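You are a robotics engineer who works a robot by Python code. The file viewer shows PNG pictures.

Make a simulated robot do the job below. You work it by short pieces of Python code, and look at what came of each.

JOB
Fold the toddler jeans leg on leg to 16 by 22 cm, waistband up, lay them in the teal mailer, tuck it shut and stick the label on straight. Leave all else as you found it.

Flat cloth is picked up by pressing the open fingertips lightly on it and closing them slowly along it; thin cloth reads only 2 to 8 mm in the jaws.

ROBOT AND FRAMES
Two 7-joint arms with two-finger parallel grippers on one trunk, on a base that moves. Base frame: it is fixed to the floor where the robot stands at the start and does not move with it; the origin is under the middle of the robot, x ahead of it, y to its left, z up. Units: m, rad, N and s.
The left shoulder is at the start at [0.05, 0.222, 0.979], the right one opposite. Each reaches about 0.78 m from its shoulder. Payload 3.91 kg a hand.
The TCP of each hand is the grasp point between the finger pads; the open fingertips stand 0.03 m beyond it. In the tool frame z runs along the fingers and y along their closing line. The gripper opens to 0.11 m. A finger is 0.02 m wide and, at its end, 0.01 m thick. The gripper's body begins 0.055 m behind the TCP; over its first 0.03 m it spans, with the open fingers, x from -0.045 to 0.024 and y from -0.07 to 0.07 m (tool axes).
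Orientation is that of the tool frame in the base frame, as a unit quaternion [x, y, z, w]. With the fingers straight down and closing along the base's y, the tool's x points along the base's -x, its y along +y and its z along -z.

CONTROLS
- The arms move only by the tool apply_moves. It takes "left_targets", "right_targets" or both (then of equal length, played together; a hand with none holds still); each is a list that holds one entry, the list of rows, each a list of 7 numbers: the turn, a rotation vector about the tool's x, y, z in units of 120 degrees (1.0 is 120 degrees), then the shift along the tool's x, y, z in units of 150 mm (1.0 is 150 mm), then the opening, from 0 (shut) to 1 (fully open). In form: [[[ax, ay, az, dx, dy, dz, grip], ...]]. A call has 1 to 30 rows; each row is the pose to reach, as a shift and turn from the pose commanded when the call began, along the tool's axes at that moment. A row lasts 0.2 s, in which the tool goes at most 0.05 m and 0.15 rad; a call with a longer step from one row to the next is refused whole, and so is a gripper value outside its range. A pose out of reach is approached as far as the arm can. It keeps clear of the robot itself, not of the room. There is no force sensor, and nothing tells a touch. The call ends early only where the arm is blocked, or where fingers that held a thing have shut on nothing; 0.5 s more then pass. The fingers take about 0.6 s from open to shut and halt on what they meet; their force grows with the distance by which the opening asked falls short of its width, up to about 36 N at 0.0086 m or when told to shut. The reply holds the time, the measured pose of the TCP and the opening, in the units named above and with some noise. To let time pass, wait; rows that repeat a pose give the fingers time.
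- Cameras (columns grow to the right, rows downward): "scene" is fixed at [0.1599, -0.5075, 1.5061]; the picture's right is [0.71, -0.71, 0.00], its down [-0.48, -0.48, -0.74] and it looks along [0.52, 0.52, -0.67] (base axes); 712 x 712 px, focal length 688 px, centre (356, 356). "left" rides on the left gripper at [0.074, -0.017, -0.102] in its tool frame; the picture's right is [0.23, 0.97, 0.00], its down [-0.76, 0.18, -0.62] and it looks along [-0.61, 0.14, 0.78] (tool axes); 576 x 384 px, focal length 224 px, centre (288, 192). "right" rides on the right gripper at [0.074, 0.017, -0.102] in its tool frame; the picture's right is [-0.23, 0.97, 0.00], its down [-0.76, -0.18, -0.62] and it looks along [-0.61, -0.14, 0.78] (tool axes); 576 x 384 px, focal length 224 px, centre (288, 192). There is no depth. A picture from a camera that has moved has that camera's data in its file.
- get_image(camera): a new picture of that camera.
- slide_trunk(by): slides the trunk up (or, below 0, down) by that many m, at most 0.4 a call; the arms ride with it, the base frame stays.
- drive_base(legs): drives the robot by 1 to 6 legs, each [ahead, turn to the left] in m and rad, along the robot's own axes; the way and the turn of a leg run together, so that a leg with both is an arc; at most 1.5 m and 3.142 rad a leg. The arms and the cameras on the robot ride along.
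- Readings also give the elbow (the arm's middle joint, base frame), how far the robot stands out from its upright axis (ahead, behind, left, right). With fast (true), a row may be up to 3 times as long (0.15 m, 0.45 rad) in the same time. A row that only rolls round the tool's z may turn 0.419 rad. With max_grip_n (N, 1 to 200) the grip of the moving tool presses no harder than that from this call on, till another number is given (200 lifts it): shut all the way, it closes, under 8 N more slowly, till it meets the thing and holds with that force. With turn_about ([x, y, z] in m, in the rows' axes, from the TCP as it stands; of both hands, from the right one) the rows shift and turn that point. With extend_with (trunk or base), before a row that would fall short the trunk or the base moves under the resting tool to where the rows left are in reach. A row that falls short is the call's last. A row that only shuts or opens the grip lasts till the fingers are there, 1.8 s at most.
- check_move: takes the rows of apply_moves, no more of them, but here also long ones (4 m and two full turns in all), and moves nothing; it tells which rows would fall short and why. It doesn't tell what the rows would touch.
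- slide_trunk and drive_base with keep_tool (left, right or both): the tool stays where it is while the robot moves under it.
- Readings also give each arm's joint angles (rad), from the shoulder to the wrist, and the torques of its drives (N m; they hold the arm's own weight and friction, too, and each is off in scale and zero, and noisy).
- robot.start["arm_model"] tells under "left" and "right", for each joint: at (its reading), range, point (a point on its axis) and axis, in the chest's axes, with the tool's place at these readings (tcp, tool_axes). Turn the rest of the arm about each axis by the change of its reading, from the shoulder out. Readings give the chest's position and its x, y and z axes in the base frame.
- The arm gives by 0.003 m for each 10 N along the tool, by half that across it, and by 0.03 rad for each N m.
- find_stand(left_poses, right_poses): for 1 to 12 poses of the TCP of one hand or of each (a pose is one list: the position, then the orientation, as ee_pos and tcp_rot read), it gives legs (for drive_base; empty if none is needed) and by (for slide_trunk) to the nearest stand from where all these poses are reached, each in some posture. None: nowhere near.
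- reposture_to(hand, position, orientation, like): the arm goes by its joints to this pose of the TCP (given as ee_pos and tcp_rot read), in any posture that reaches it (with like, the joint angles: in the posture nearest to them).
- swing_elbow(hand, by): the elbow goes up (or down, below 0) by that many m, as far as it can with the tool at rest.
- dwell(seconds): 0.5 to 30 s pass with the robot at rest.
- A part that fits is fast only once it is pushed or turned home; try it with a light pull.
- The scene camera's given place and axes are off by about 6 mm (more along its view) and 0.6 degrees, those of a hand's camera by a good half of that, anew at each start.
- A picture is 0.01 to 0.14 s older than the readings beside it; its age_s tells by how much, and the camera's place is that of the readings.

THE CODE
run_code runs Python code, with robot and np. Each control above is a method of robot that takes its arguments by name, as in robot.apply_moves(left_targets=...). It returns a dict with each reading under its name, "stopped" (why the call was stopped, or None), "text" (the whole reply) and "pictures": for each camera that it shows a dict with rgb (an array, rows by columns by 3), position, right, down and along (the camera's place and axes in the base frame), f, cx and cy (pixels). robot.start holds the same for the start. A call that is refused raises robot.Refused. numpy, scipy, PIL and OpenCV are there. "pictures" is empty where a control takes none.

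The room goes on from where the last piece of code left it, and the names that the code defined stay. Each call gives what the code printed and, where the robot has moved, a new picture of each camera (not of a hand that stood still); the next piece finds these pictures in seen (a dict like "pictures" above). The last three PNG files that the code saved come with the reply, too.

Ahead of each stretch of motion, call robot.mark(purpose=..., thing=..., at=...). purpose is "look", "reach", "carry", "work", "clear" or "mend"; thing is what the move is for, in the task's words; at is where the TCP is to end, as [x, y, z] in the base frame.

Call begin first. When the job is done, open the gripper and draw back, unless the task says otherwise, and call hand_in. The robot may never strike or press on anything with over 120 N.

Request:
begin()

```text
The code runs in /workdir/runs/start0.
time_s: 0.0
left_ee_pos: [0.4856, 0.2956, 0.9699]
left_tcp_rot: [0.0, 1.0, 0.0, -0.001]
left_finger_gap: 0.11
left_joint angles: [2.264, 0.778, -2.058, 1.377, 2.03, -1.696, 0.508]
left_joint torques: [10.95, -3.64, 5.79, -2.94, -0.08, 0.03, 0.07]
left_elbow: [0.229, 0.419, 1.115]
right_ee_pos: [0.3901, -0.1043, 1.0036]
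right_tcp_rot: [0.0, 1.0, 0.001, 0.0]
right_finger_gap: 0.11
right_joint angles: [2.274, 0.531, -1.754, 1.689, -0.953, 1.686, -2.004]
right_joint torques: [10.58, -0.37, 4.66, -2.28, -0.02, 0.04, 0.07]
right_elbow: [0.256, -0.356, 1.149]
trunk travel left (down, up): [-0.221, 0.261]
robot x, y, heading: [-0.0036, 0.0015, 0.001]
stands out: [0.53, 0.29, 0.49, 0.42]
chest position: [-0.0, 0.0, 0.9791]
chest axes: [[1.0, 0.0, 0.0], [0.0, 1.0, 0.0], [0.0, 0.0, 1.0]]
at 0 s; pictures: scene, right, left
```

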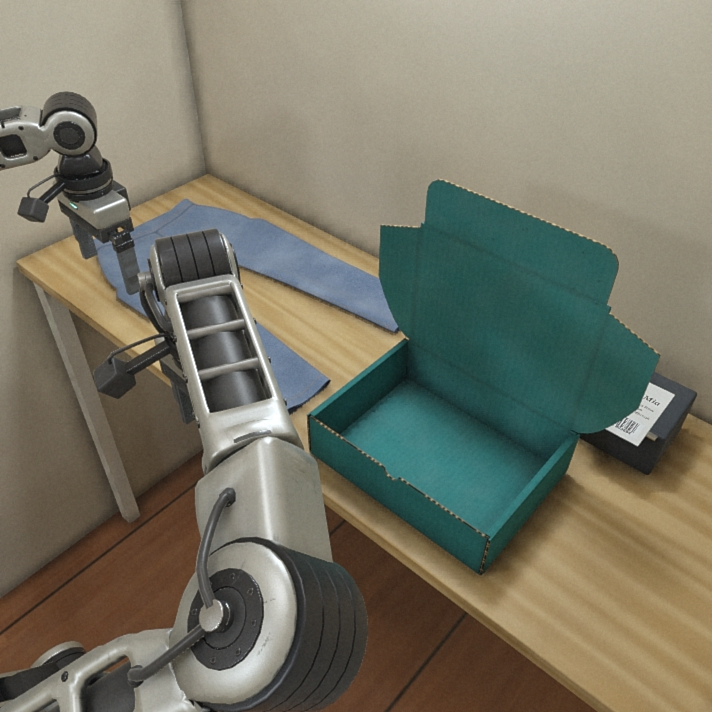

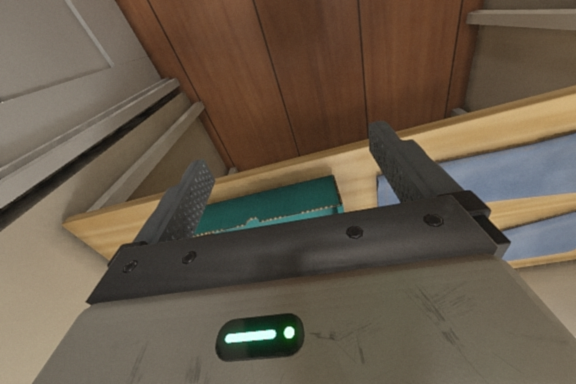

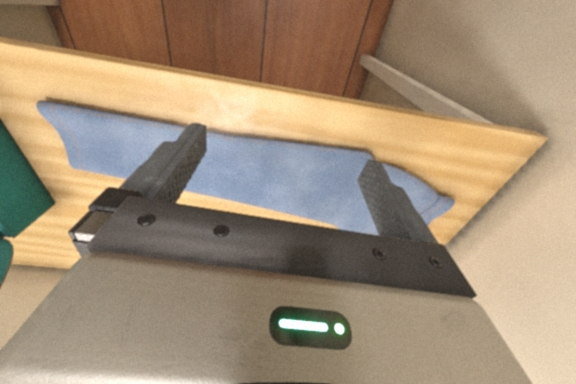

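```python
import numpy as np, json
from PIL import Image
S=robot.start
print(S.keys())
for k,v in S.items():
    if k not in('pictures','text'): print(k, v)
for c,p in S['pictures'].items():
    print(c,{k:v for k,v in p.items() if k!='rgb'})
im=Image.fromarray(S['pictures']['scene']['rgb'])
im.crop((290,160,712,600)).resize((1266,1320),Image.LANCZOS).save('a.png')
im.crop((0,140,420,440)).resize((1260,900),Image.LANCZOS).save('b.png')
print([x for x in dir(robot) if not x.startswith('_')])
```

```text
dict_keys(['stopped', 'text', 'time_s', 'left_ee_pos', 'left_tcp_rot', 'left_finger_gap', 'left_joint angles', 'left_joint torques', 'left_elbow', 'right_ee_pos', 'right_tcp_rot', 'right_finger_gap', 'right_joint angles', 'right_joint torques', 'right_elbow', 'trunk travel left (down, up)', 'robot x, y, heading', 'stands out', 'chest position', 'chest axes', 'pictures', 'arm_model'])
stopped None
time_s 0.0
left_ee_pos [0.4856, 0.2956, 0.9699]
left_tcp_rot [0.0, 1.0, 0.0, -0.001]
left_finger_gap 0.11
left_joint angles [2.264, 0.778, -2.058, 1.377, 2.03, -1.696, 0.508]
left_joint torques [10.95, -3.64, 5.79, -2.94, -0.08, 0.03, 0.07]
left_elbow [0.229, 0.419, 1.115]
right_ee_pos [0.3901, -0.1043, 1.0036]
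right_tcp_rot [0.0, 1.0, 0.001, 0.0]
right_finger_gap 0.11
right_joint angles [2.274, 0.531, -1.754, 1.689, -0.953, 1.686, -2.004]
right_joint torques [10.58, -0.37, 4.66, -2.28, -0.02, 0.04, 0.07]
right_elbow [0.256, -0.356, 1.149]
trunk travel left (down, up) [-0.221, 0.261]
robot x, y, heading [-0.0036, 0.0015, 0.001]
stands out [0.53, 0.29, 0.49, 0.42]
chest position [-0.0, 0.0, 0.9791]
chest axes [[1.0, 0.0, 0.0], [0.0, 1.0, 0.0], [0.0, 0.0, 1.0]]
arm_model {'left': {'at': [2.26422, 0.77807, -2.05687, 1.37759, 2.03052, -1.69663, 0.50789], 'range': [[-1.15192, 2.96706], [-0.40143, 2.56563], [-2.56563, 2.56563], [0.03491, 2.51327], [-2.86234, 2.86234], [-2.00713, 2.00713], [-3.00197, 3.00197]], 'point': [[0.05, 0.1578, 0.0], [0.05, 0.2222, 0.0], [0.0989, 0.2849, 0.0406], [0.2285, 0.4185, 0.1362], [0.3162, 0.3902, 0.1565], [0.4859, 0.2956, 0.1808], [0.4858, 0.2956, 0.1258]], 'axis': [[0.0, -1.0, 0.0], [-0.6392, 0.0, 0.769], [-0.5477, -0.7019, -0.4553], [0.313, 0.3328, -0.8896], [-0.8667, 0.4832, -0.1242], [-0.487, -0.8734, 0.0006], [0.0015, -0.0001, 1.0]], 'slides': [False, False, False, False, False, False, False], 'tcp': [0.4856, 0.2956, -0.0092], 'tool_axes': [[-1.0, 0.0007, 0.0015], [0.0007, 1.0, 0.0001], [-0.0015, 0.0001, -1.0]]}, 'right': {'at': [2.27329, 0.53128, -1.75353, 1.68878, -0.95312, 1.68634, -2.00346], 'range': [[-1.15192, 2.96706], [-0.40143, 2.56563], [-2.56563, 2.56563], [0.03491, 2.51327], [-2.86234, 2.86234], [-2.00713, 2.00713], [-3.00197, 3.00197]], 'point': [[0.05, -0.1578, 0.0], [0.05, -0.2222, 0.0], [0.1087, -0.2675, 0.0497], [0.2558, -0.3561, 0.1694], [0.3084, -0.2811, 0.1917], [0.3901, -0.1045, 0.2145], [0.3901, -0.1044, 0.1595]], 'axis': [[0.0, -1.0, 0.0], [0.6461, 0.0, -0.7632], [0.658, -0.5067, 0.5571], [-0.5651, 0.1567, 0.81], [0.4168, 0.9015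, 0.1164], [-0.9077, 0.4196, 0.0006], [0.0, 0.0013, -1.0]], 'slides': [False, False, False, False, False, False, False], 'tcp': [0.3901, -0.1043, 0.0245], 'tool_axes': [[-1.0, 0.0005, 0.0], [0.0005, 1.0, 0.0013], [0.0, 0.0013, -1.0]]}}
scene {'position': array([ 0.1599, -0.5075,  1.5061]), 'right': array([ 0.7081, -0.7061,  0.    ]), 'down': array([-0.4762, -0.4775, -0.7385]), 'along': array([ 0.5215,  0.5229, -0.6743]), 'f': 688.0, 'cx': 356.0, 'cy': 356.0, 'age_s': 0.109}
right {'position': array([ 0.3155, -0.0873,  1.1049]), 'right': array([0.2279, 0.9736, 0.0019]), 'down': array([ 0.7602, -0.1791,  0.6245]), 'along': array([ 0.6083, -0.141 , -0.7811]), 'f': 223.5, 'cx': 288.0, 'cy': 192.0, 'age_s': 0.046}
left {'position': array([0.4116, 0.2783, 1.0718]), 'right': array([-2.262e-01,  9.741e-01,  2.000e-04]), 'down': array([0.7615, 0.1767, 0.6237]), 'along': array([ 0.6074,  0.1412, -0.7817]), 'f': 223.5, 'cx': 288.0, 'cy': 192.0, 'age_s': 0.024}
['Refused', 'start']
at 0 s; pictures: a.png, b.png
```

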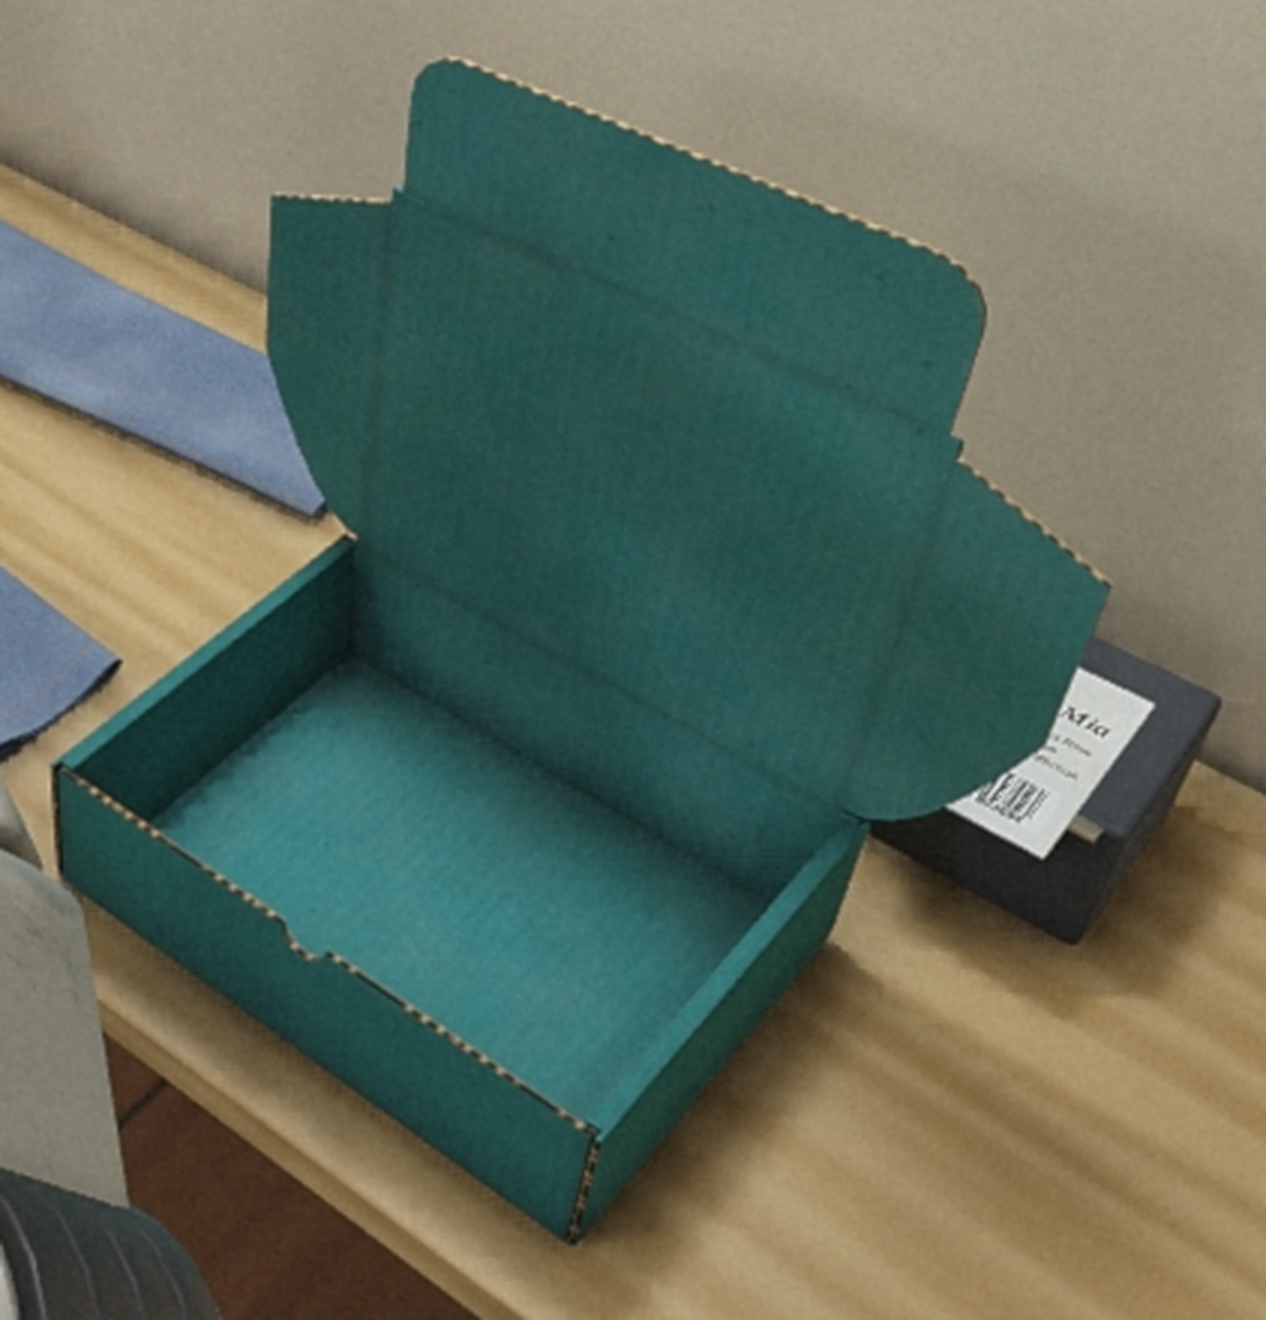

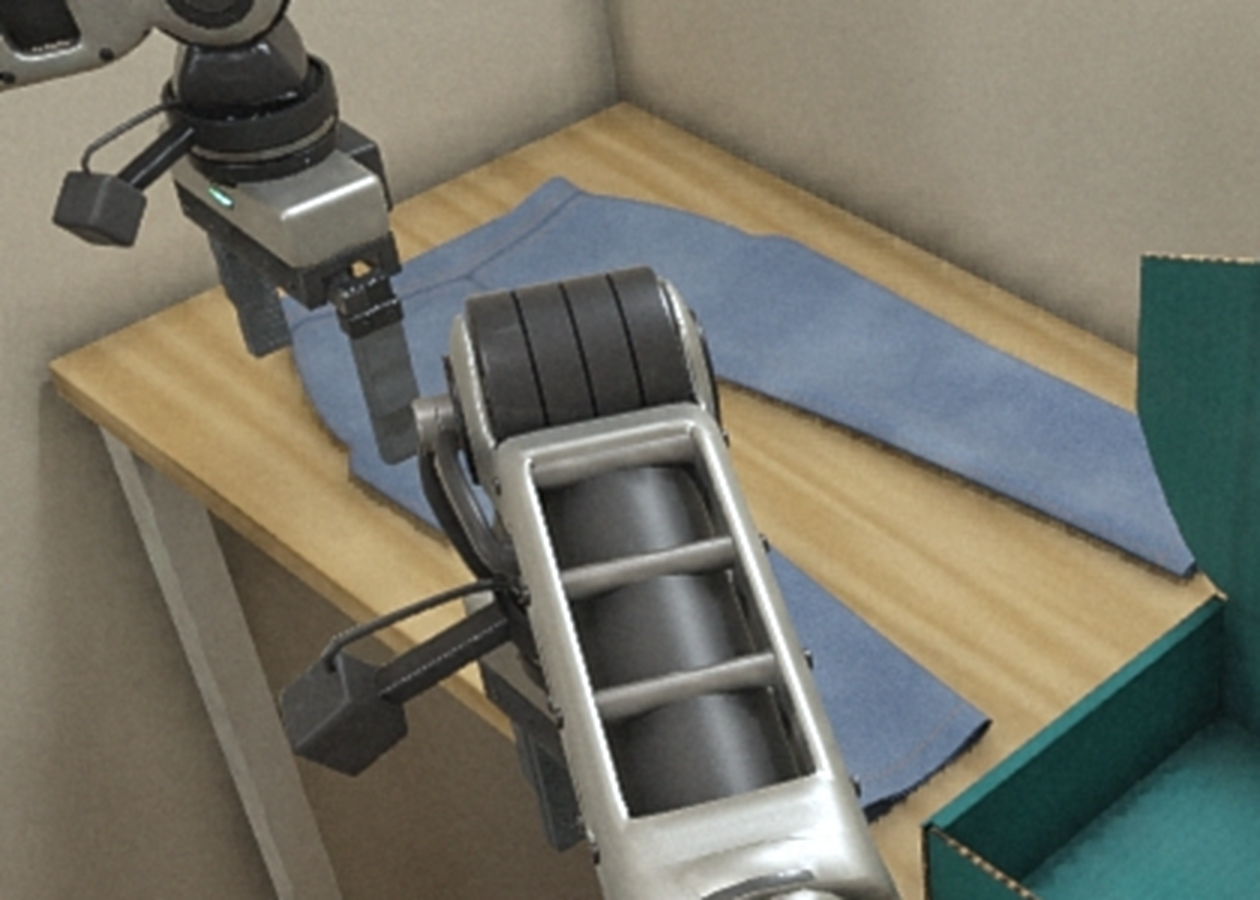

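```python
from scipy.spatial.transform import Rotation as R
import cv2
def ray(p,u,v):
    d=p['along']+p['right']*(u-p['cx'])/p['f']+p['down']*(v-p['cy'])/p['f']
    return np.array(p['position']),d/np.linalg.norm(d)
def hit(p,u,v,z):
    o,d=ray(p,u,v); return o+d*(z-o[2])/d[2]
def proj(p,X):
    X=np.asarray(X,float)-p['position']; w=X@p['along']
    return np.stack([p['cx']+p['f']*(X@p['right'])/w,p['cy']+p['f']*(X@p['down'])/w],-1)
def tri(*obs):
    A=np.zeros((3,3));b=np.zeros(3)
    rs=[ray(*o) for o in obs]
    for o,d in rs:
        M=np.eye(3)-np.outer(d,d);A+=M;b+=M@o
    X=np.linalg.solve(A,b)
    return X,[float(np.linalg.norm(np.cross(X-o,d))) for o,d in rs]
def crop(p,box,s,name,grid=0):
    im=Image.fromarray(p['rgb']).crop(box); im=im.resize((int(im.width*s),int(im.height*s)),Image.BICUBIC)
    if grid:
        from PIL import ImageDraw
        d=ImageDraw.Draw(im)
        for x in range((box[0]//grid+1)*grid,box[2],grid):
            X=(x+.5-box[0])*s; d.line([(X,0),(X,8)],fill='red'); d.text((X+2,8),str(x),fill='red')
        for y in range((box[1]//grid+1)*grid,box[3],grid):
            Y=(y+.5-box[1])*s; d.line([(0,Y),(8,Y)],fill='red'); d.text((10,Y-5),str(y),fill='red')
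    im.save(name)
P0=S['pictures']
crop(P0['left'],(0,0,576,300),2.5,'a.png',20)
crop(P0['right'],(40,60,576,300),2.5,'b.png',20)
print(tri((P0['scene'],16.7,261.7),(P0['left'],546,137)))
print(tri((P0['scene'],330,380.5),(P0['left'],69,166)))
```

```text
(array([0.45495164, 0.64003505, 0.79969927]), [0.00498168980219478, 0.004981689802194771])
(array([0.63694401, 0.02299678, 0.80936997]), [0.0015770081993921698, 0.0015770081993919717])
at 0 s; pictures: a.png, b.png
```

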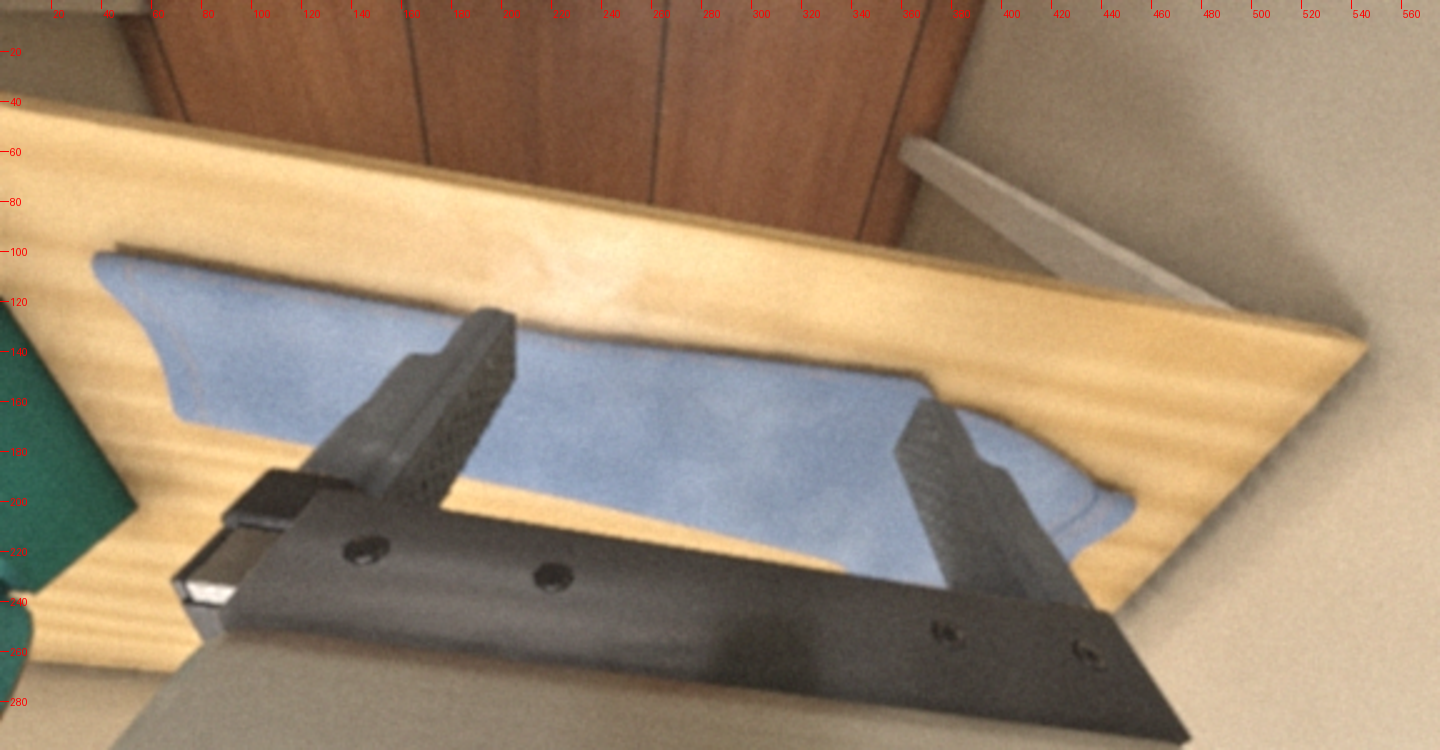

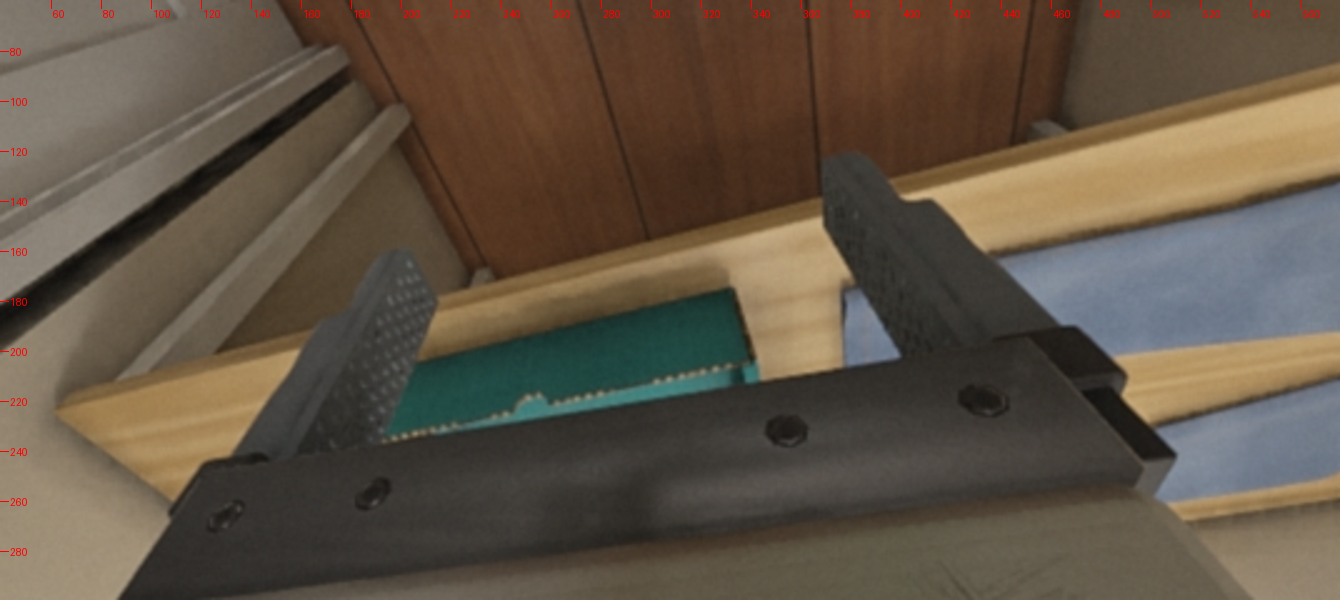

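```python
sc=P0['scene']; rc=P0['right']; lc=P0['left']
np.set_printoptions(precision=4,suppress=True)
print('box FL bottom',tri((sc,310.7,451.7),(rc,333.2,175.2)))
print('box FL top',tri((sc,309,415.7),(rc,340.8,205.6)))
print('hem near', tri((lc,37.5,102),(rc,378,175)))
print('notch',tri((sc,290+305/3,160+955/3),(rc,40+530/2.5,60+395/2.5)))
def ortho(p,z,x0=0.38,x1=1.05,y0=-0.65,y1=0.72,res=0.001,name=None,grid=0.05):
    xs=np.arange(x1,x0,-res); ys=np.arange(y1,y0,-res)
    Y,X=np.meshgrid(ys,xs)
    uv=proj(p,np.stack([X,Y,np.full_like(X,z)],-1)).astype(np.float32)
    w=(np.stack([X,Y,np.full_like(X,z)],-1)-p['position'])@p['along']
    uv[w<0.01]=-10
    im=cv2.remap(np.ascontiguousarray(p['rgb']),uv[...,0]-.5,uv[...,1]-.5,cv2.INTER_CUBIC)
    if grid:
        for x in np.arange(np.ceil(x0/grid)*grid,x1,grid):
            r=int(round((x1-x)/res)); ov=im.copy(); cv2.line(ov,(0,r),(im.shape[1],r),(255,0,0),1); im=cv2.addWeighted(ov,.3,im,.7,0); cv2.putText(im,'%.2f'%x,(0,r-2),0,.4,(255,255,0),1)
        for y in np.arange(np.ceil(y0/grid)*grid,y1,grid):
            c=int(round((y1-y)/res)); ov=im.copy(); cv2.line(ov,(c,0),(c,im.shape[0]),(255,0,0),1); im=cv2.addWeighted(ov,.3,im,.7,0); cv2.putText(im,'%.2f'%y,(c+2,10),0,.4,(255,255,0),1)
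    if name: Image.fromarray(im).save(name)
    return im
ortho(sc,0.80,name='a.png'); ortho(lc,0.80,name='b.png'); ortho(rc,0.80,name='c.png');
```

```text
box FL bottom (array([ 0.5207, -0.0635,  0.8203]), [0.00013581196319905072, 0.0001358119631990828])
box FL top (array([ 0.5209, -0.0647,  0.8892]), [0.00025479197281938373, 0.0002547919728195947])
hem near (array([0.5553, 0.0105, 0.7994]), [0.00221466457225957, 0.0022146645722595213])
notch (array([ 0.5322, -0.1918,  0.8724]), [0.0001510425459078811, 0.00015104254590777756])
at 0 s; pictures: a.png, b.png, c.png
```

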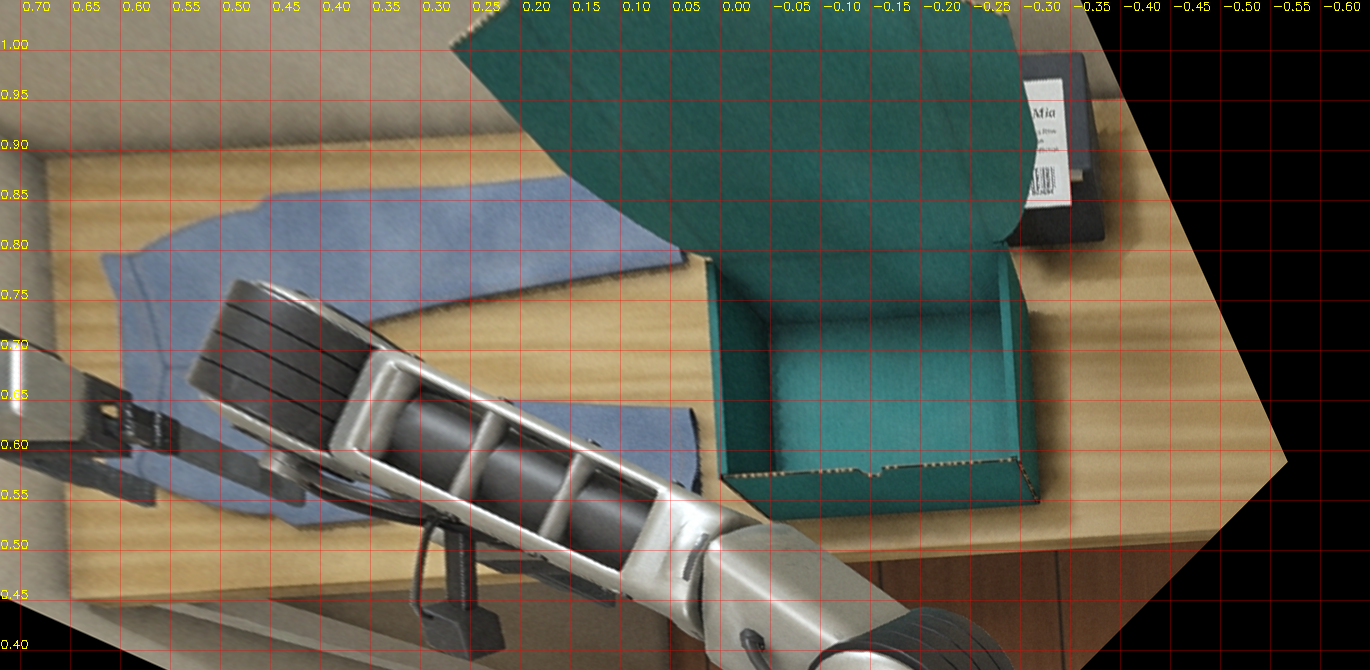

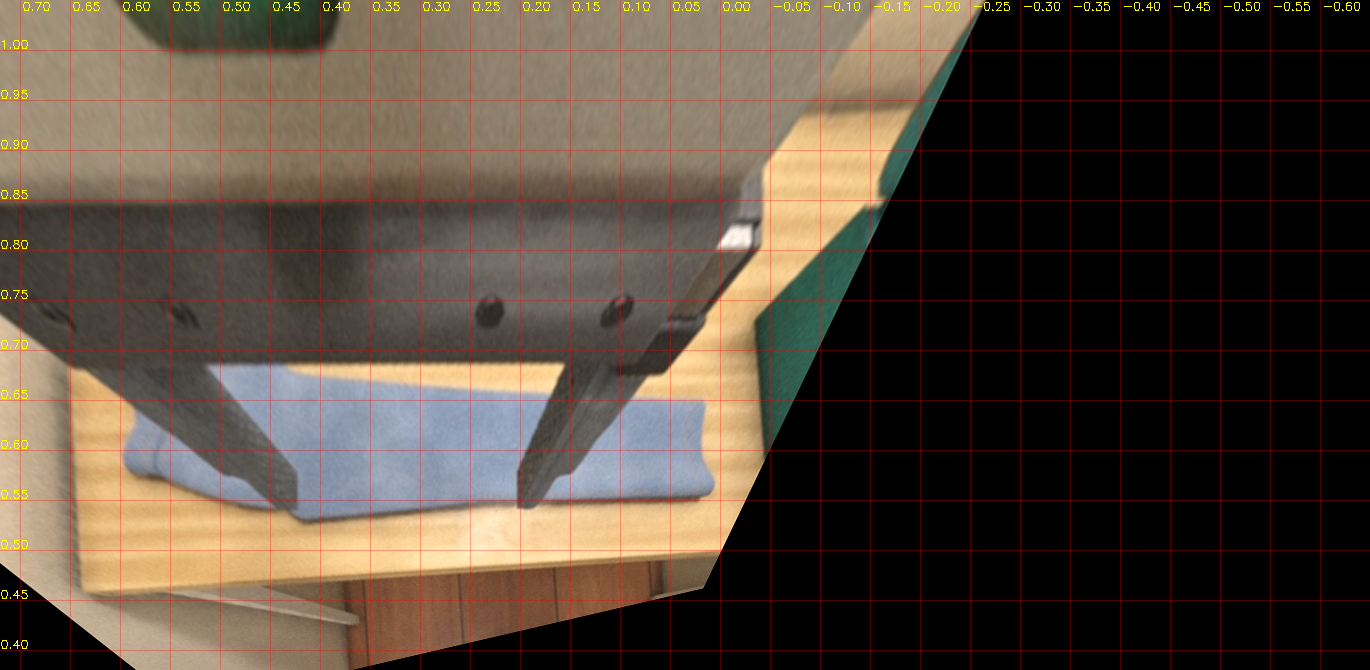

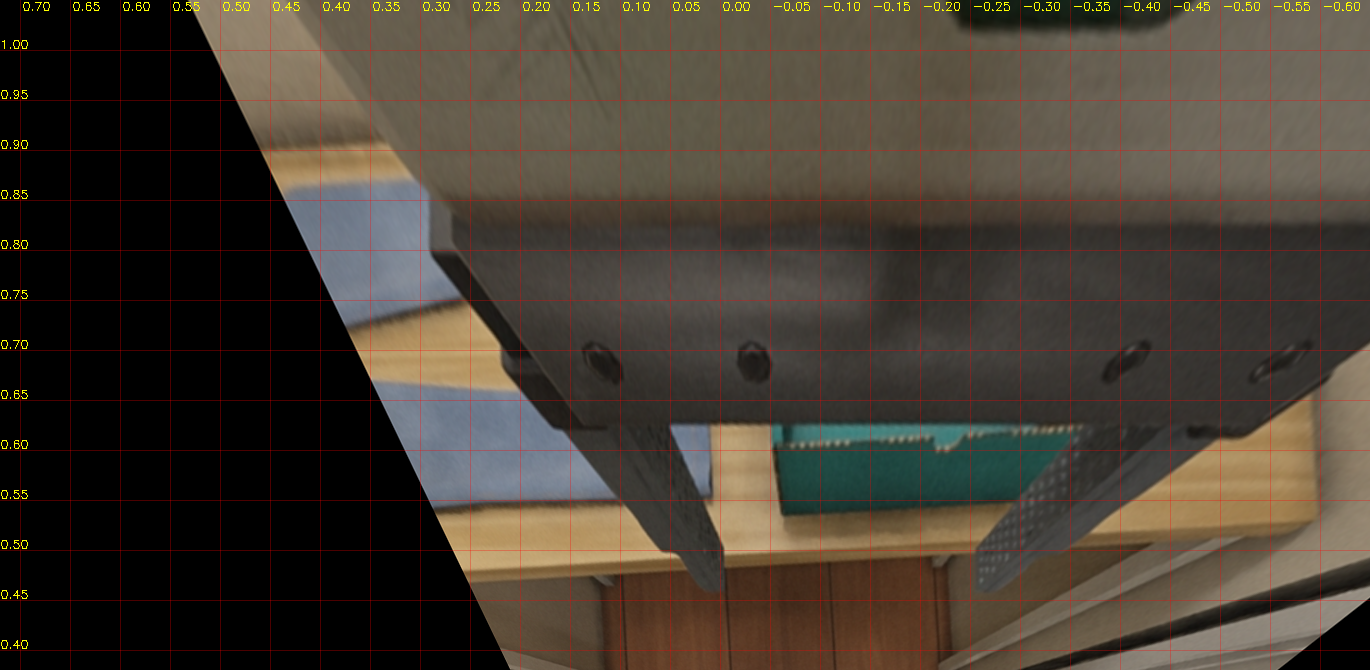

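```python
crop(sc,(295,320,600,590),4.5,'a.png',20)
crop(sc,(365,165,712,490),4,'b.png',20)
for z in (0.80,0.81,0.82):
    print(z,'table corners',hit(sc,16.7,261.7,z),hit(sc,207.5,174,z),hit(sc,712,427,z),hit(sc,603,712,z), hit(lc,546,138,z), hit(rc,62,222,z))
print('floor/wall',hit(sc,100,512,0),hit(sc,0,596,0),hit(lc,388,0,0),hit(lc,360,95,0),hit(rc,150,40,0),hit(rc,228,170,0))
print('leg foot',hit(sc,131,521,0),hit(lc,362,62,0))
r=robot.check_move(left_targets=[[[0,0,0,0,0,0.5,1]]])
print(r)
print(robot.find_stand(left_poses=[[0.82,0.52,0.84,0,1,0,0]],right_poses=[[0.85,0.08,0.84,0,1,0,0]]))
```

```text
0.8 table corners [0.4526 0.6465 0.8   ] [0.8891 0.6743 0.8   ] [ 0.949  -0.4056  0.8   ] [ 0.5137 -0.4926  0.8   ] [0.4589 0.6349 0.8   ] [ 0.5248 -0.5886  0.8   ]
0.81 table corners [0.4485 0.6301 0.81  ] [0.8788 0.6576 0.81  ] [ 0.9378 -0.4071  0.81  ] [ 0.5087 -0.4928  0.81  ] [0.4572 0.6218 0.81  ] [ 0.5179 -0.5721  0.81  ]
0.82 table corners [0.4443 0.6138 0.82  ] [0.8685 0.6409 0.82  ] [ 0.9267 -0.4085  0.82  ] [ 0.5037 -0.493   0.82  ] [0.4554 0.6087 0.82  ] [ 0.511  -0.5557  0.82  ]
floor/wall [0.4284 0.7045 0.    ] [0.1421 0.6589 0.    ] [0.2912 0.6243 0.    ] [0.6194 0.6636 0.    ] [ 0.2703 -0.6552  0.    ] [ 0.9345 -0.5915  0.    ]
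leg foot [0.4707 0.6234 0.    ] [0.4955 0.6163 0.    ]
{'stopped': None, 'text': 'every row is in reach', 'every row is in reach': '', 'pictures': {}}
{'stopped': None, 'text': 'legs: [[0.0, 0.541], [0.4373, 0.0], [0.0, -0.541]]\nby: -0.1', 'legs': [[0.0, 0.541], [0.4373, 0.0], [0.0, -0.541]], 'by': -0.1, 'pictures': {}}
at 0 s; pictures: scene, a.png, b.png
```

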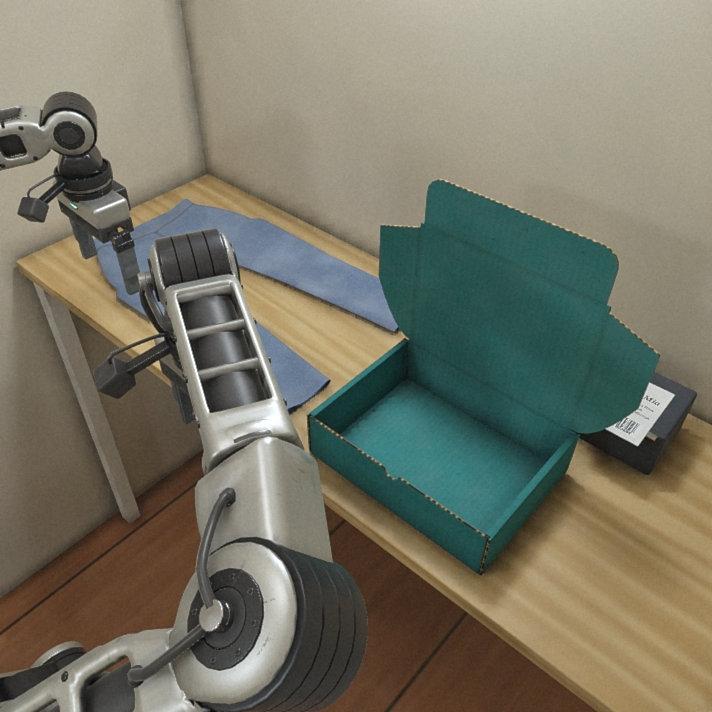

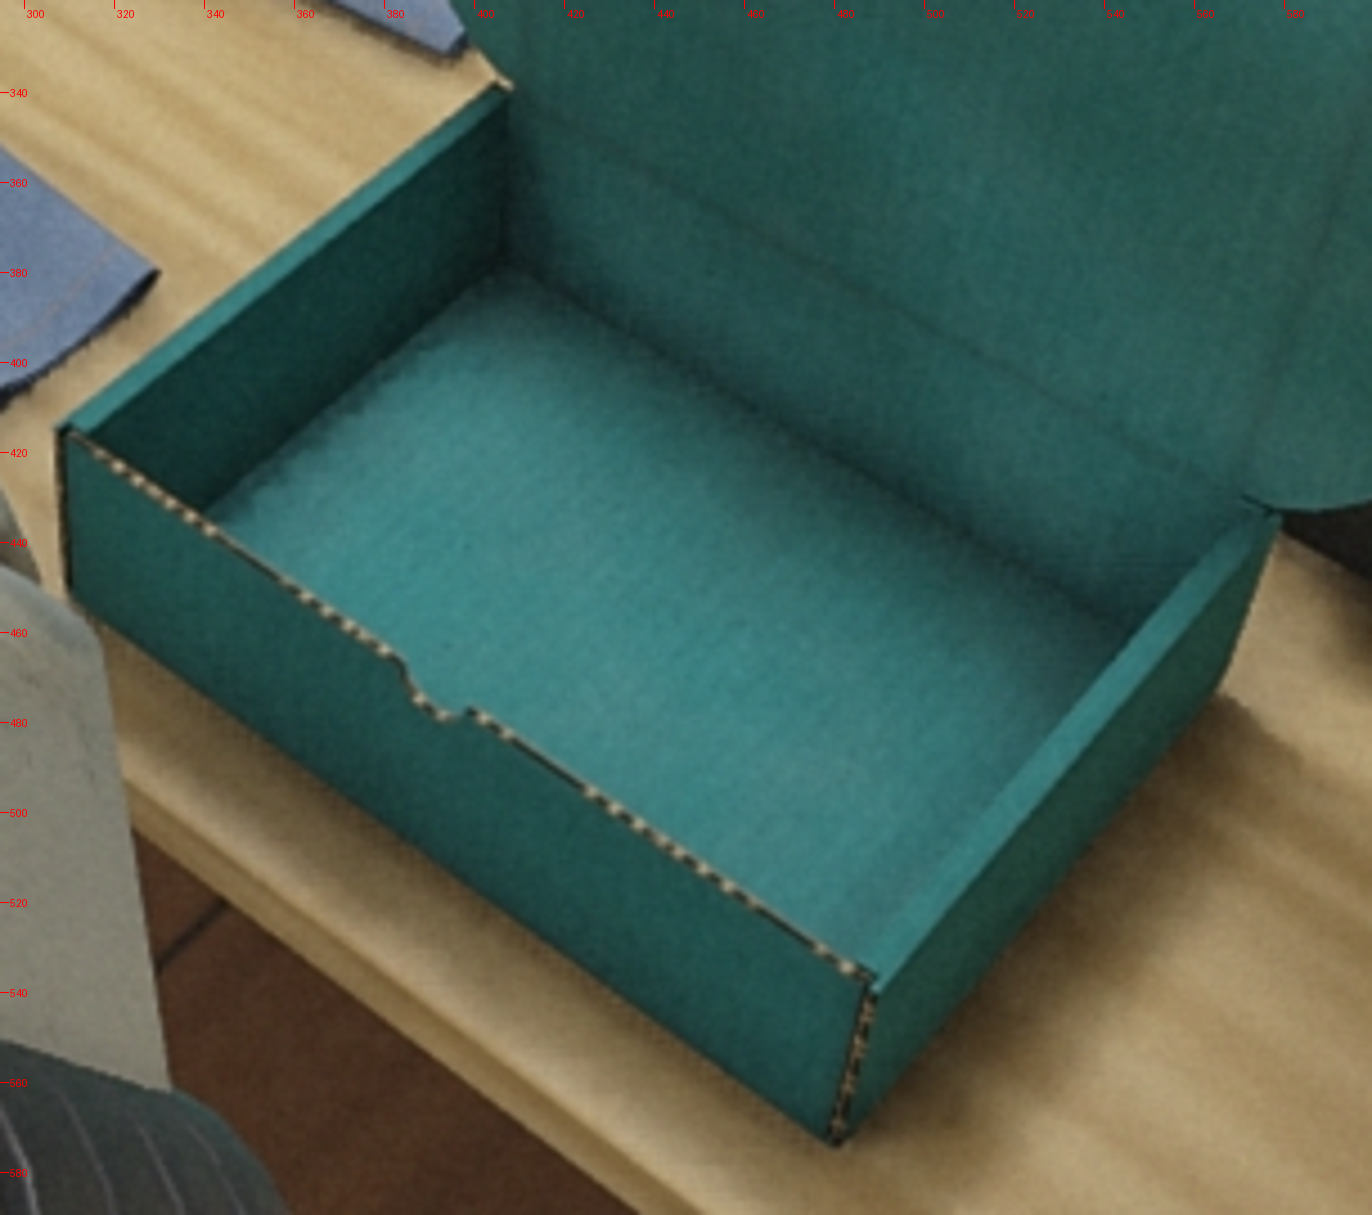

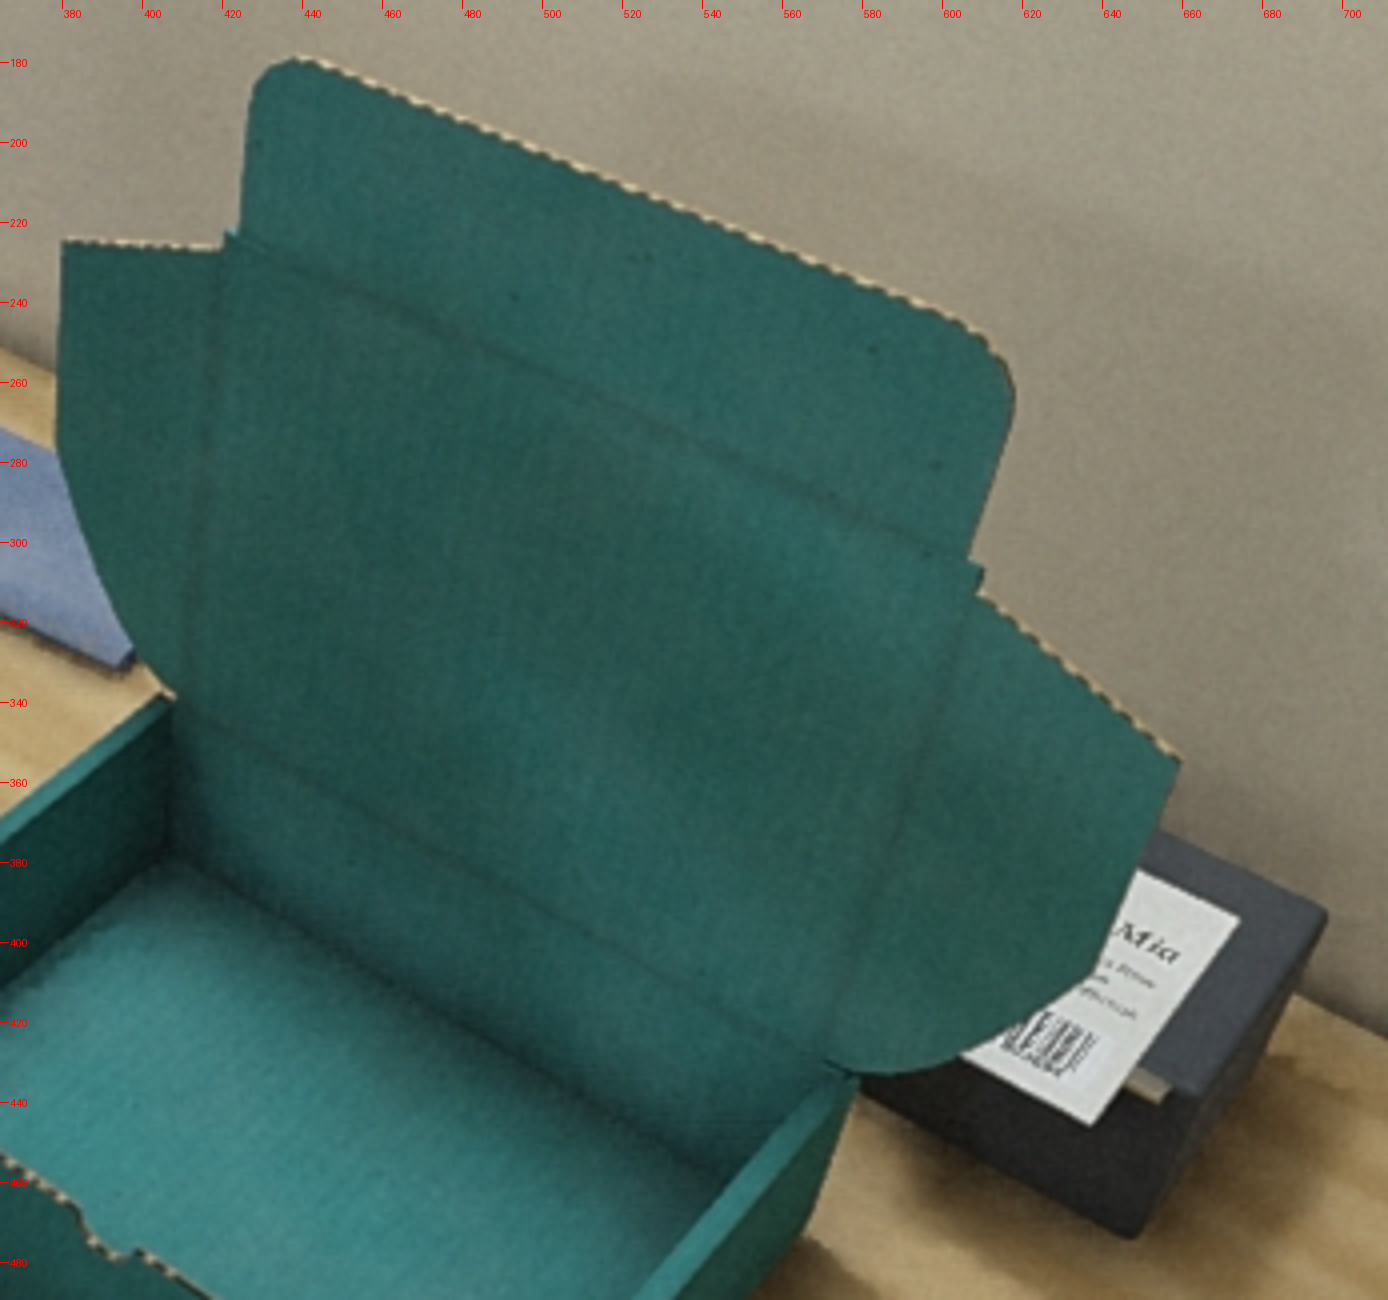

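```python
from scipy.optimize import least_squares
def A_(x,y): return (295+x/4.5,320+y/4.5)
def B_(x,y): return (365+x/4,165+y/4)
obs=dict(FLt=A_(55,428),FLb=A_(68,592),FRt=A_(880,985),FRb=A_(838,1146),BLt=A_(497,82),BRt=A_(1283,513),BRb=A_(1222,692),
 LL=B_(226,233),LR=B_(984,568),fL=B_(62,243),fR=B_(1181,762),fL0=B_(222,250),fR0=B_(976,596))
def boxpts(q,zt):
    cx,cy,yaw,W,D,H,lid,Ll,Wl,aL,aR,F,g=q
    Rz=R.from_euler('z',yaw).as_matrix()
    T=lambda p: Rz@np.array(p)+[cx,cy,zt]
    u=np.array([-np.cos(lid),0,np.sin(lid)]); n=np.array([-np.sin(lid),0,-np.cos(lid)]); h=np.array([D/2,0,H]); ey=np.array([0,1.,0])
    d=dict(FLt=[-D/2,W/2,H],FLb=[-D/2,W/2,0],FRt=[-D/2,-W/2,H],FRb=[-D/2,-W/2,0],BLt=[D/2,W/2,H],BRt=[D/2,-W/2,H],BRb=[D/2,-W/2,0],BLb=[D/2,W/2,0],
      LL=h+u*Ll+ey*Wl/2,LR=h+u*Ll-ey*Wl/2,fL0=h+u*(Ll-g)+ey*Wl/2,fR0=h+u*(Ll-g)-ey*Wl/2,
      fL=h+u*(Ll-g)+ey*Wl/2+F*(ey*np.cos(aL)+n*np.sin(aL)),fR=h+u*(Ll-g)-ey*Wl/2+F*(-ey*np.cos(aR)+n*np.sin(aR)))
    return {k:T(v) for k,v in d.items()}
for zt in (0.81,):
    f=lambda q: np.concatenate([proj(sc,boxpts(q,zt)[k])-v for k,v in obs.items()]+[[(q[7]-q[4]+0.004)*300]])
    s=least_squares(f,[0.62,-0.19,0.05,0.265,0.19,0.07,1.9,0.19,0.25,0.4,0.4,0.065,0.005])
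    print(s.x,np.degrees(s.x[[2,6,9,10]]),s.fun.round(1))
    for k,v in boxpts(s.x,zt).items(): print(k,v)
qbox=s.x
```

```text
[ 0.6294 -0.1845  0.0563  0.2659  0.1919  0.0722  1.5993  0.1852  0.2449
  0.3386  0.2722  0.0615  0.0128] [ 3.2273 91.6315 19.3979 15.5953] [ 1.1 -1.2  0.8  0.1 -0.7  0.6  0.1  1.   0.6 -0.3 -0.2  1.2  0.8 -0.9
  1.7 -0.3  1.7  0.7 -5.5 -4.2 -2.5 -4.9  1.8  4.7  0.5  3.5 -0.8]
FLt [ 0.5261 -0.0571  0.8822]
FLb [ 0.5261 -0.0571  0.81  ]
FRt [ 0.5411 -0.3226  0.8822]
FRb [ 0.5411 -0.3226  0.81  ]
BLt [ 0.7177 -0.0463  0.8822]
BRt [ 0.7327 -0.3118  0.8822]
BRb [ 0.7327 -0.3118  0.81  ]
BLb [ 0.7177 -0.0463  0.81  ]
LL [ 0.7236 -0.0565  1.0673]
LR [ 0.7373 -0.301   1.0673]
fL0 [ 0.7232 -0.0565  1.0545]
fR0 [ 0.737  -0.301   1.0545]
fL [0.6995 0.0003 1.0551]
fR [ 0.7238 -0.3611  1.055 ]
at 0 s; pictures: none, as the robot has not moved
```

```python
def boxpts(q,zt):
    cx,cy,yaw,W,D,H,lid,Ll,Wl,aL,aR,F,g,tp=q
    Rz=R.from_euler('z',yaw).as_matrix()
    T=lambda p: Rz@np.array(p)+[cx,cy,zt]
    u=np.array([-np.cos(lid),0,np.sin(lid)]); n=np.array([-np.sin(lid),0,-np.cos(lid)]); h=np.array([D/2,0,H]); ey=np.array([0,1.,0])
    d=dict(FLt=[-D/2,W/2,H],FLb=[-D/2,W/2,0],FRt=[-D/2,-W/2,H],FRb=[-D/2,-W/2,0],BLt=[D/2,W/2,H],BRt=[D/2,-W/2,H],BRb=[D/2,-W/2,0],BLb=[D/2,W/2,0],
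      LL=h+u*Ll+ey*Wl/2,LR=h+u*Ll-ey*Wl/2,fL0=h+u*(Ll-g)+ey*Wl/2,fR0=h+u*(Ll-g)-ey*Wl/2,
      fL=h+u*(Ll-g-tp)+ey*Wl/2+F*(ey*np.cos(aL)+n*np.sin(aL)),fR=h+u*(Ll-g-tp)-ey*Wl/2+F*(-ey*np.cos(aR)+n*np.sin(aR)))
    return {k:T(v) for k,v in d.items()}
for zt in (0.81,):
    f=lambda q: np.concatenate([proj(sc,boxpts(q,zt)[k])-v for k,v in obs.items()]+[[(q[7]-q[4]+0.004)*100]])
    s=least_squares(f,[0.62,-0.19,0.05,0.265,0.19,0.07,1.9,0.19,0.25,0.4,0.4,0.065,0.005,0.005])
    print(s.x,np.degrees(s.x[[2,6,9,10]]),s.fun.round(1))
    for k,v in boxpts(s.x,zt).items(): print(k,v)
qbox=s.x
AM=S['arm_model']
def fk(side,q):
    m=AM[side]; Rm=np.eye(3); t=np.zeros(3); pts=[];axs=[]
    for i in range(7):
        p=Rm@np.array(m['point'][i])+t; a=Rm@np.array(m['axis'][i]); a=a/np.linalg.norm(a)
        pts.append(p);axs.append(a)
        Ri=R.from_rotvec(a*(q[i]-m['at'][i])).as_matrix()
        Rm=Ri@Rm; t=Ri@(t-p)+p
    return Rm@np.array(m['tcp'])+t, Rm@np.array(m['tool_axes']).T, np.array(pts), np.array(axs)
for side in('left','right'):
    p,Rt,pts,axs=fk(side,np.zeros(7)); print(side,p,'\n',Rt,'\n',pts,'\n',axs)
```

```text
[ 0.629  -0.1841  0.06    0.2661  0.1916  0.0724  1.5856  0.1864  0.2445
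  0.0158  0.0117  0.0615  0.0076  0.021 ] [ 3.4395 90.8464  0.903   0.6698] [ 0.6 -1.1  0.4  0.4 -0.5  0.3  0.3  0.9 -0.3 -0.4 -0.7  0.8  0.3 -1.1
 -0.4 -0.4  0.   0.3 -0.   0.   0.   0.   0.2  0.9  0.1 -0.8 -0.1]
FLt [ 0.5254 -0.057   0.8824]
FLb [ 0.5254 -0.057   0.81  ]
FRt [ 0.5414 -0.3226  0.8824]
FRb [ 0.5414 -0.3226  0.81  ]
BLt [ 0.7166 -0.0455  0.8824]
BRt [ 0.7326 -0.3111  0.8824]
BRb [ 0.7326 -0.3111  0.81  ]
BLb [ 0.7166 -0.0455  0.81  ]
LL [ 0.72   -0.0561  1.0688]
LR [ 0.7347 -0.3002  1.0688]
fL0 [ 0.7199 -0.0561  1.0611]
fR0 [ 0.7346 -0.3002  1.0611]
fL [0.7149 0.0051 1.0402]
fR [ 0.7372 -0.3616  1.0402]
left [ 0.0499  0.2223 -0.7756] 
 [[-1.      0.0001 -0.    ]
 [ 0.0001  1.      0.    ]
 [ 0.      0.     -1.    ]] 
 [[ 0.05    0.1578  0.    ]
 [ 0.05    0.2222  0.    ]
 [ 0.05    0.2222 -0.0893]
 [ 0.07    0.2223 -0.2976]
 [ 0.0499  0.2223 -0.3898]
 [ 0.0499  0.2223 -0.5856]
 [ 0.0499  0.2223 -0.6406]] 
 [[ 0.     -1.      0.    ]
 [ 1.      0.      0.0001]
 [-0.0001 -0.      1.    ]
 [-0.0001 -1.     -0.    ]
 [-0.     -0.      1.    ]
 [-0.0002 -1.     -0.    ]
 [ 0.     -0.      1.    ]]
right [ 0.05   -0.2224 -0.7757] 
 [[-1.      0.0002 -0.    ]
 [ 0.0002  1.      0.    ]
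 [ 0.      0.     -1.    ]] 
 [[ 0.05   -0.1578  0.    ]
 [ 0.05   -0.2222  0.    ]
 [ 0.05   -0.2223 -0.0893]
 [ 0.07   -0.2222 -0.2976]
 [ 0.05   -0.2223 -0.3898]
 [ 0.05   -0.2223 -0.5857]
 [ 0.05   -0.2223 -0.6407]] 
 [[ 0.     -1.      0.    ]
 [-1.      0.     -0.    ]
 [ 0.     -0.0001 -1.    ]
 [ 0.     -1.      0.    ]
 [ 0.     -0.0001 -1.    ]
 [-0.     -1.      0.    ]
 [-0.      0.     -1.    ]]
at 0 s; pictures: none, as the robot has not moved
```

```python
def Rq(q): return R.from_quat(q).as_matrix()
def tool_hit(p,pos,rot,u,v,axis,val):
    o,d=ray(p,u,v); Rt=Rq(rot); o=Rt.T@(o-pos); d=Rt.T@d
    return o+d*(val-o[axis])/d[axis]
for nm,(u,v) in dict(a=(130,197),b=(444,245),c=(90,253),d=(476,296),carr=(69,232),tipL=(198,123),tipL2=(206,126),tipL3=(206,150),tipR=(370,159),tipR2=(357,180)).items():
    print(nm,tool_hit(lc,np.array(S['left_ee_pos']),S['left_tcp_rot'],u,v,0,0.024 if len(nm)==1 or nm=='carr' else 0.01),tool_hit(lc,np.array(S['left_ee_pos']),S['left_tcp_rot'],u,v,2,0.03))
crop(sc,(0,80,180,310),6,'a.png',20)
ortho(sc,0.815,x0=0.42,x1=0.98,y0=-0.1,y1=0.70,res=0.0006,name='b.png');
crop(lc,(20,80,140,200),10,'c.png',10)
```

```text
a [ 0.024  -0.052  -0.0528] [-0.0609 -0.1107  0.03  ]
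b [ 0.024   0.0513 -0.0515] [-0.0573  0.1625  0.03  ]
c [ 0.024  -0.0506 -0.0717] [-0.1456 -0.1629  0.03  ]
d [ 0.024   0.0505 -0.0699] [-0.1336  0.2632  0.03  ]
carr [ 0.024  -0.0579 -0.067 ] [-0.1164 -0.1714  0.03  ]
tipL [ 0.01   -0.0595  0.0325] [ 0.0112 -0.0587  0.03  ]
tipL2 [ 0.01   -0.0542  0.0308] [ 0.0104 -0.0539  0.03  ]
tipL3 [ 0.01   -0.0465  0.0032] [-0.0064 -0.0539  0.03  ]
tipR [0.01   0.056  0.0337] [0.0118 0.054  0.03  ]
tipR2 [0.01   0.0384 0.0031] [-0.0064  0.0527  0.03  ]
at 0 s; pictures: a.png, b.png, c.png
```

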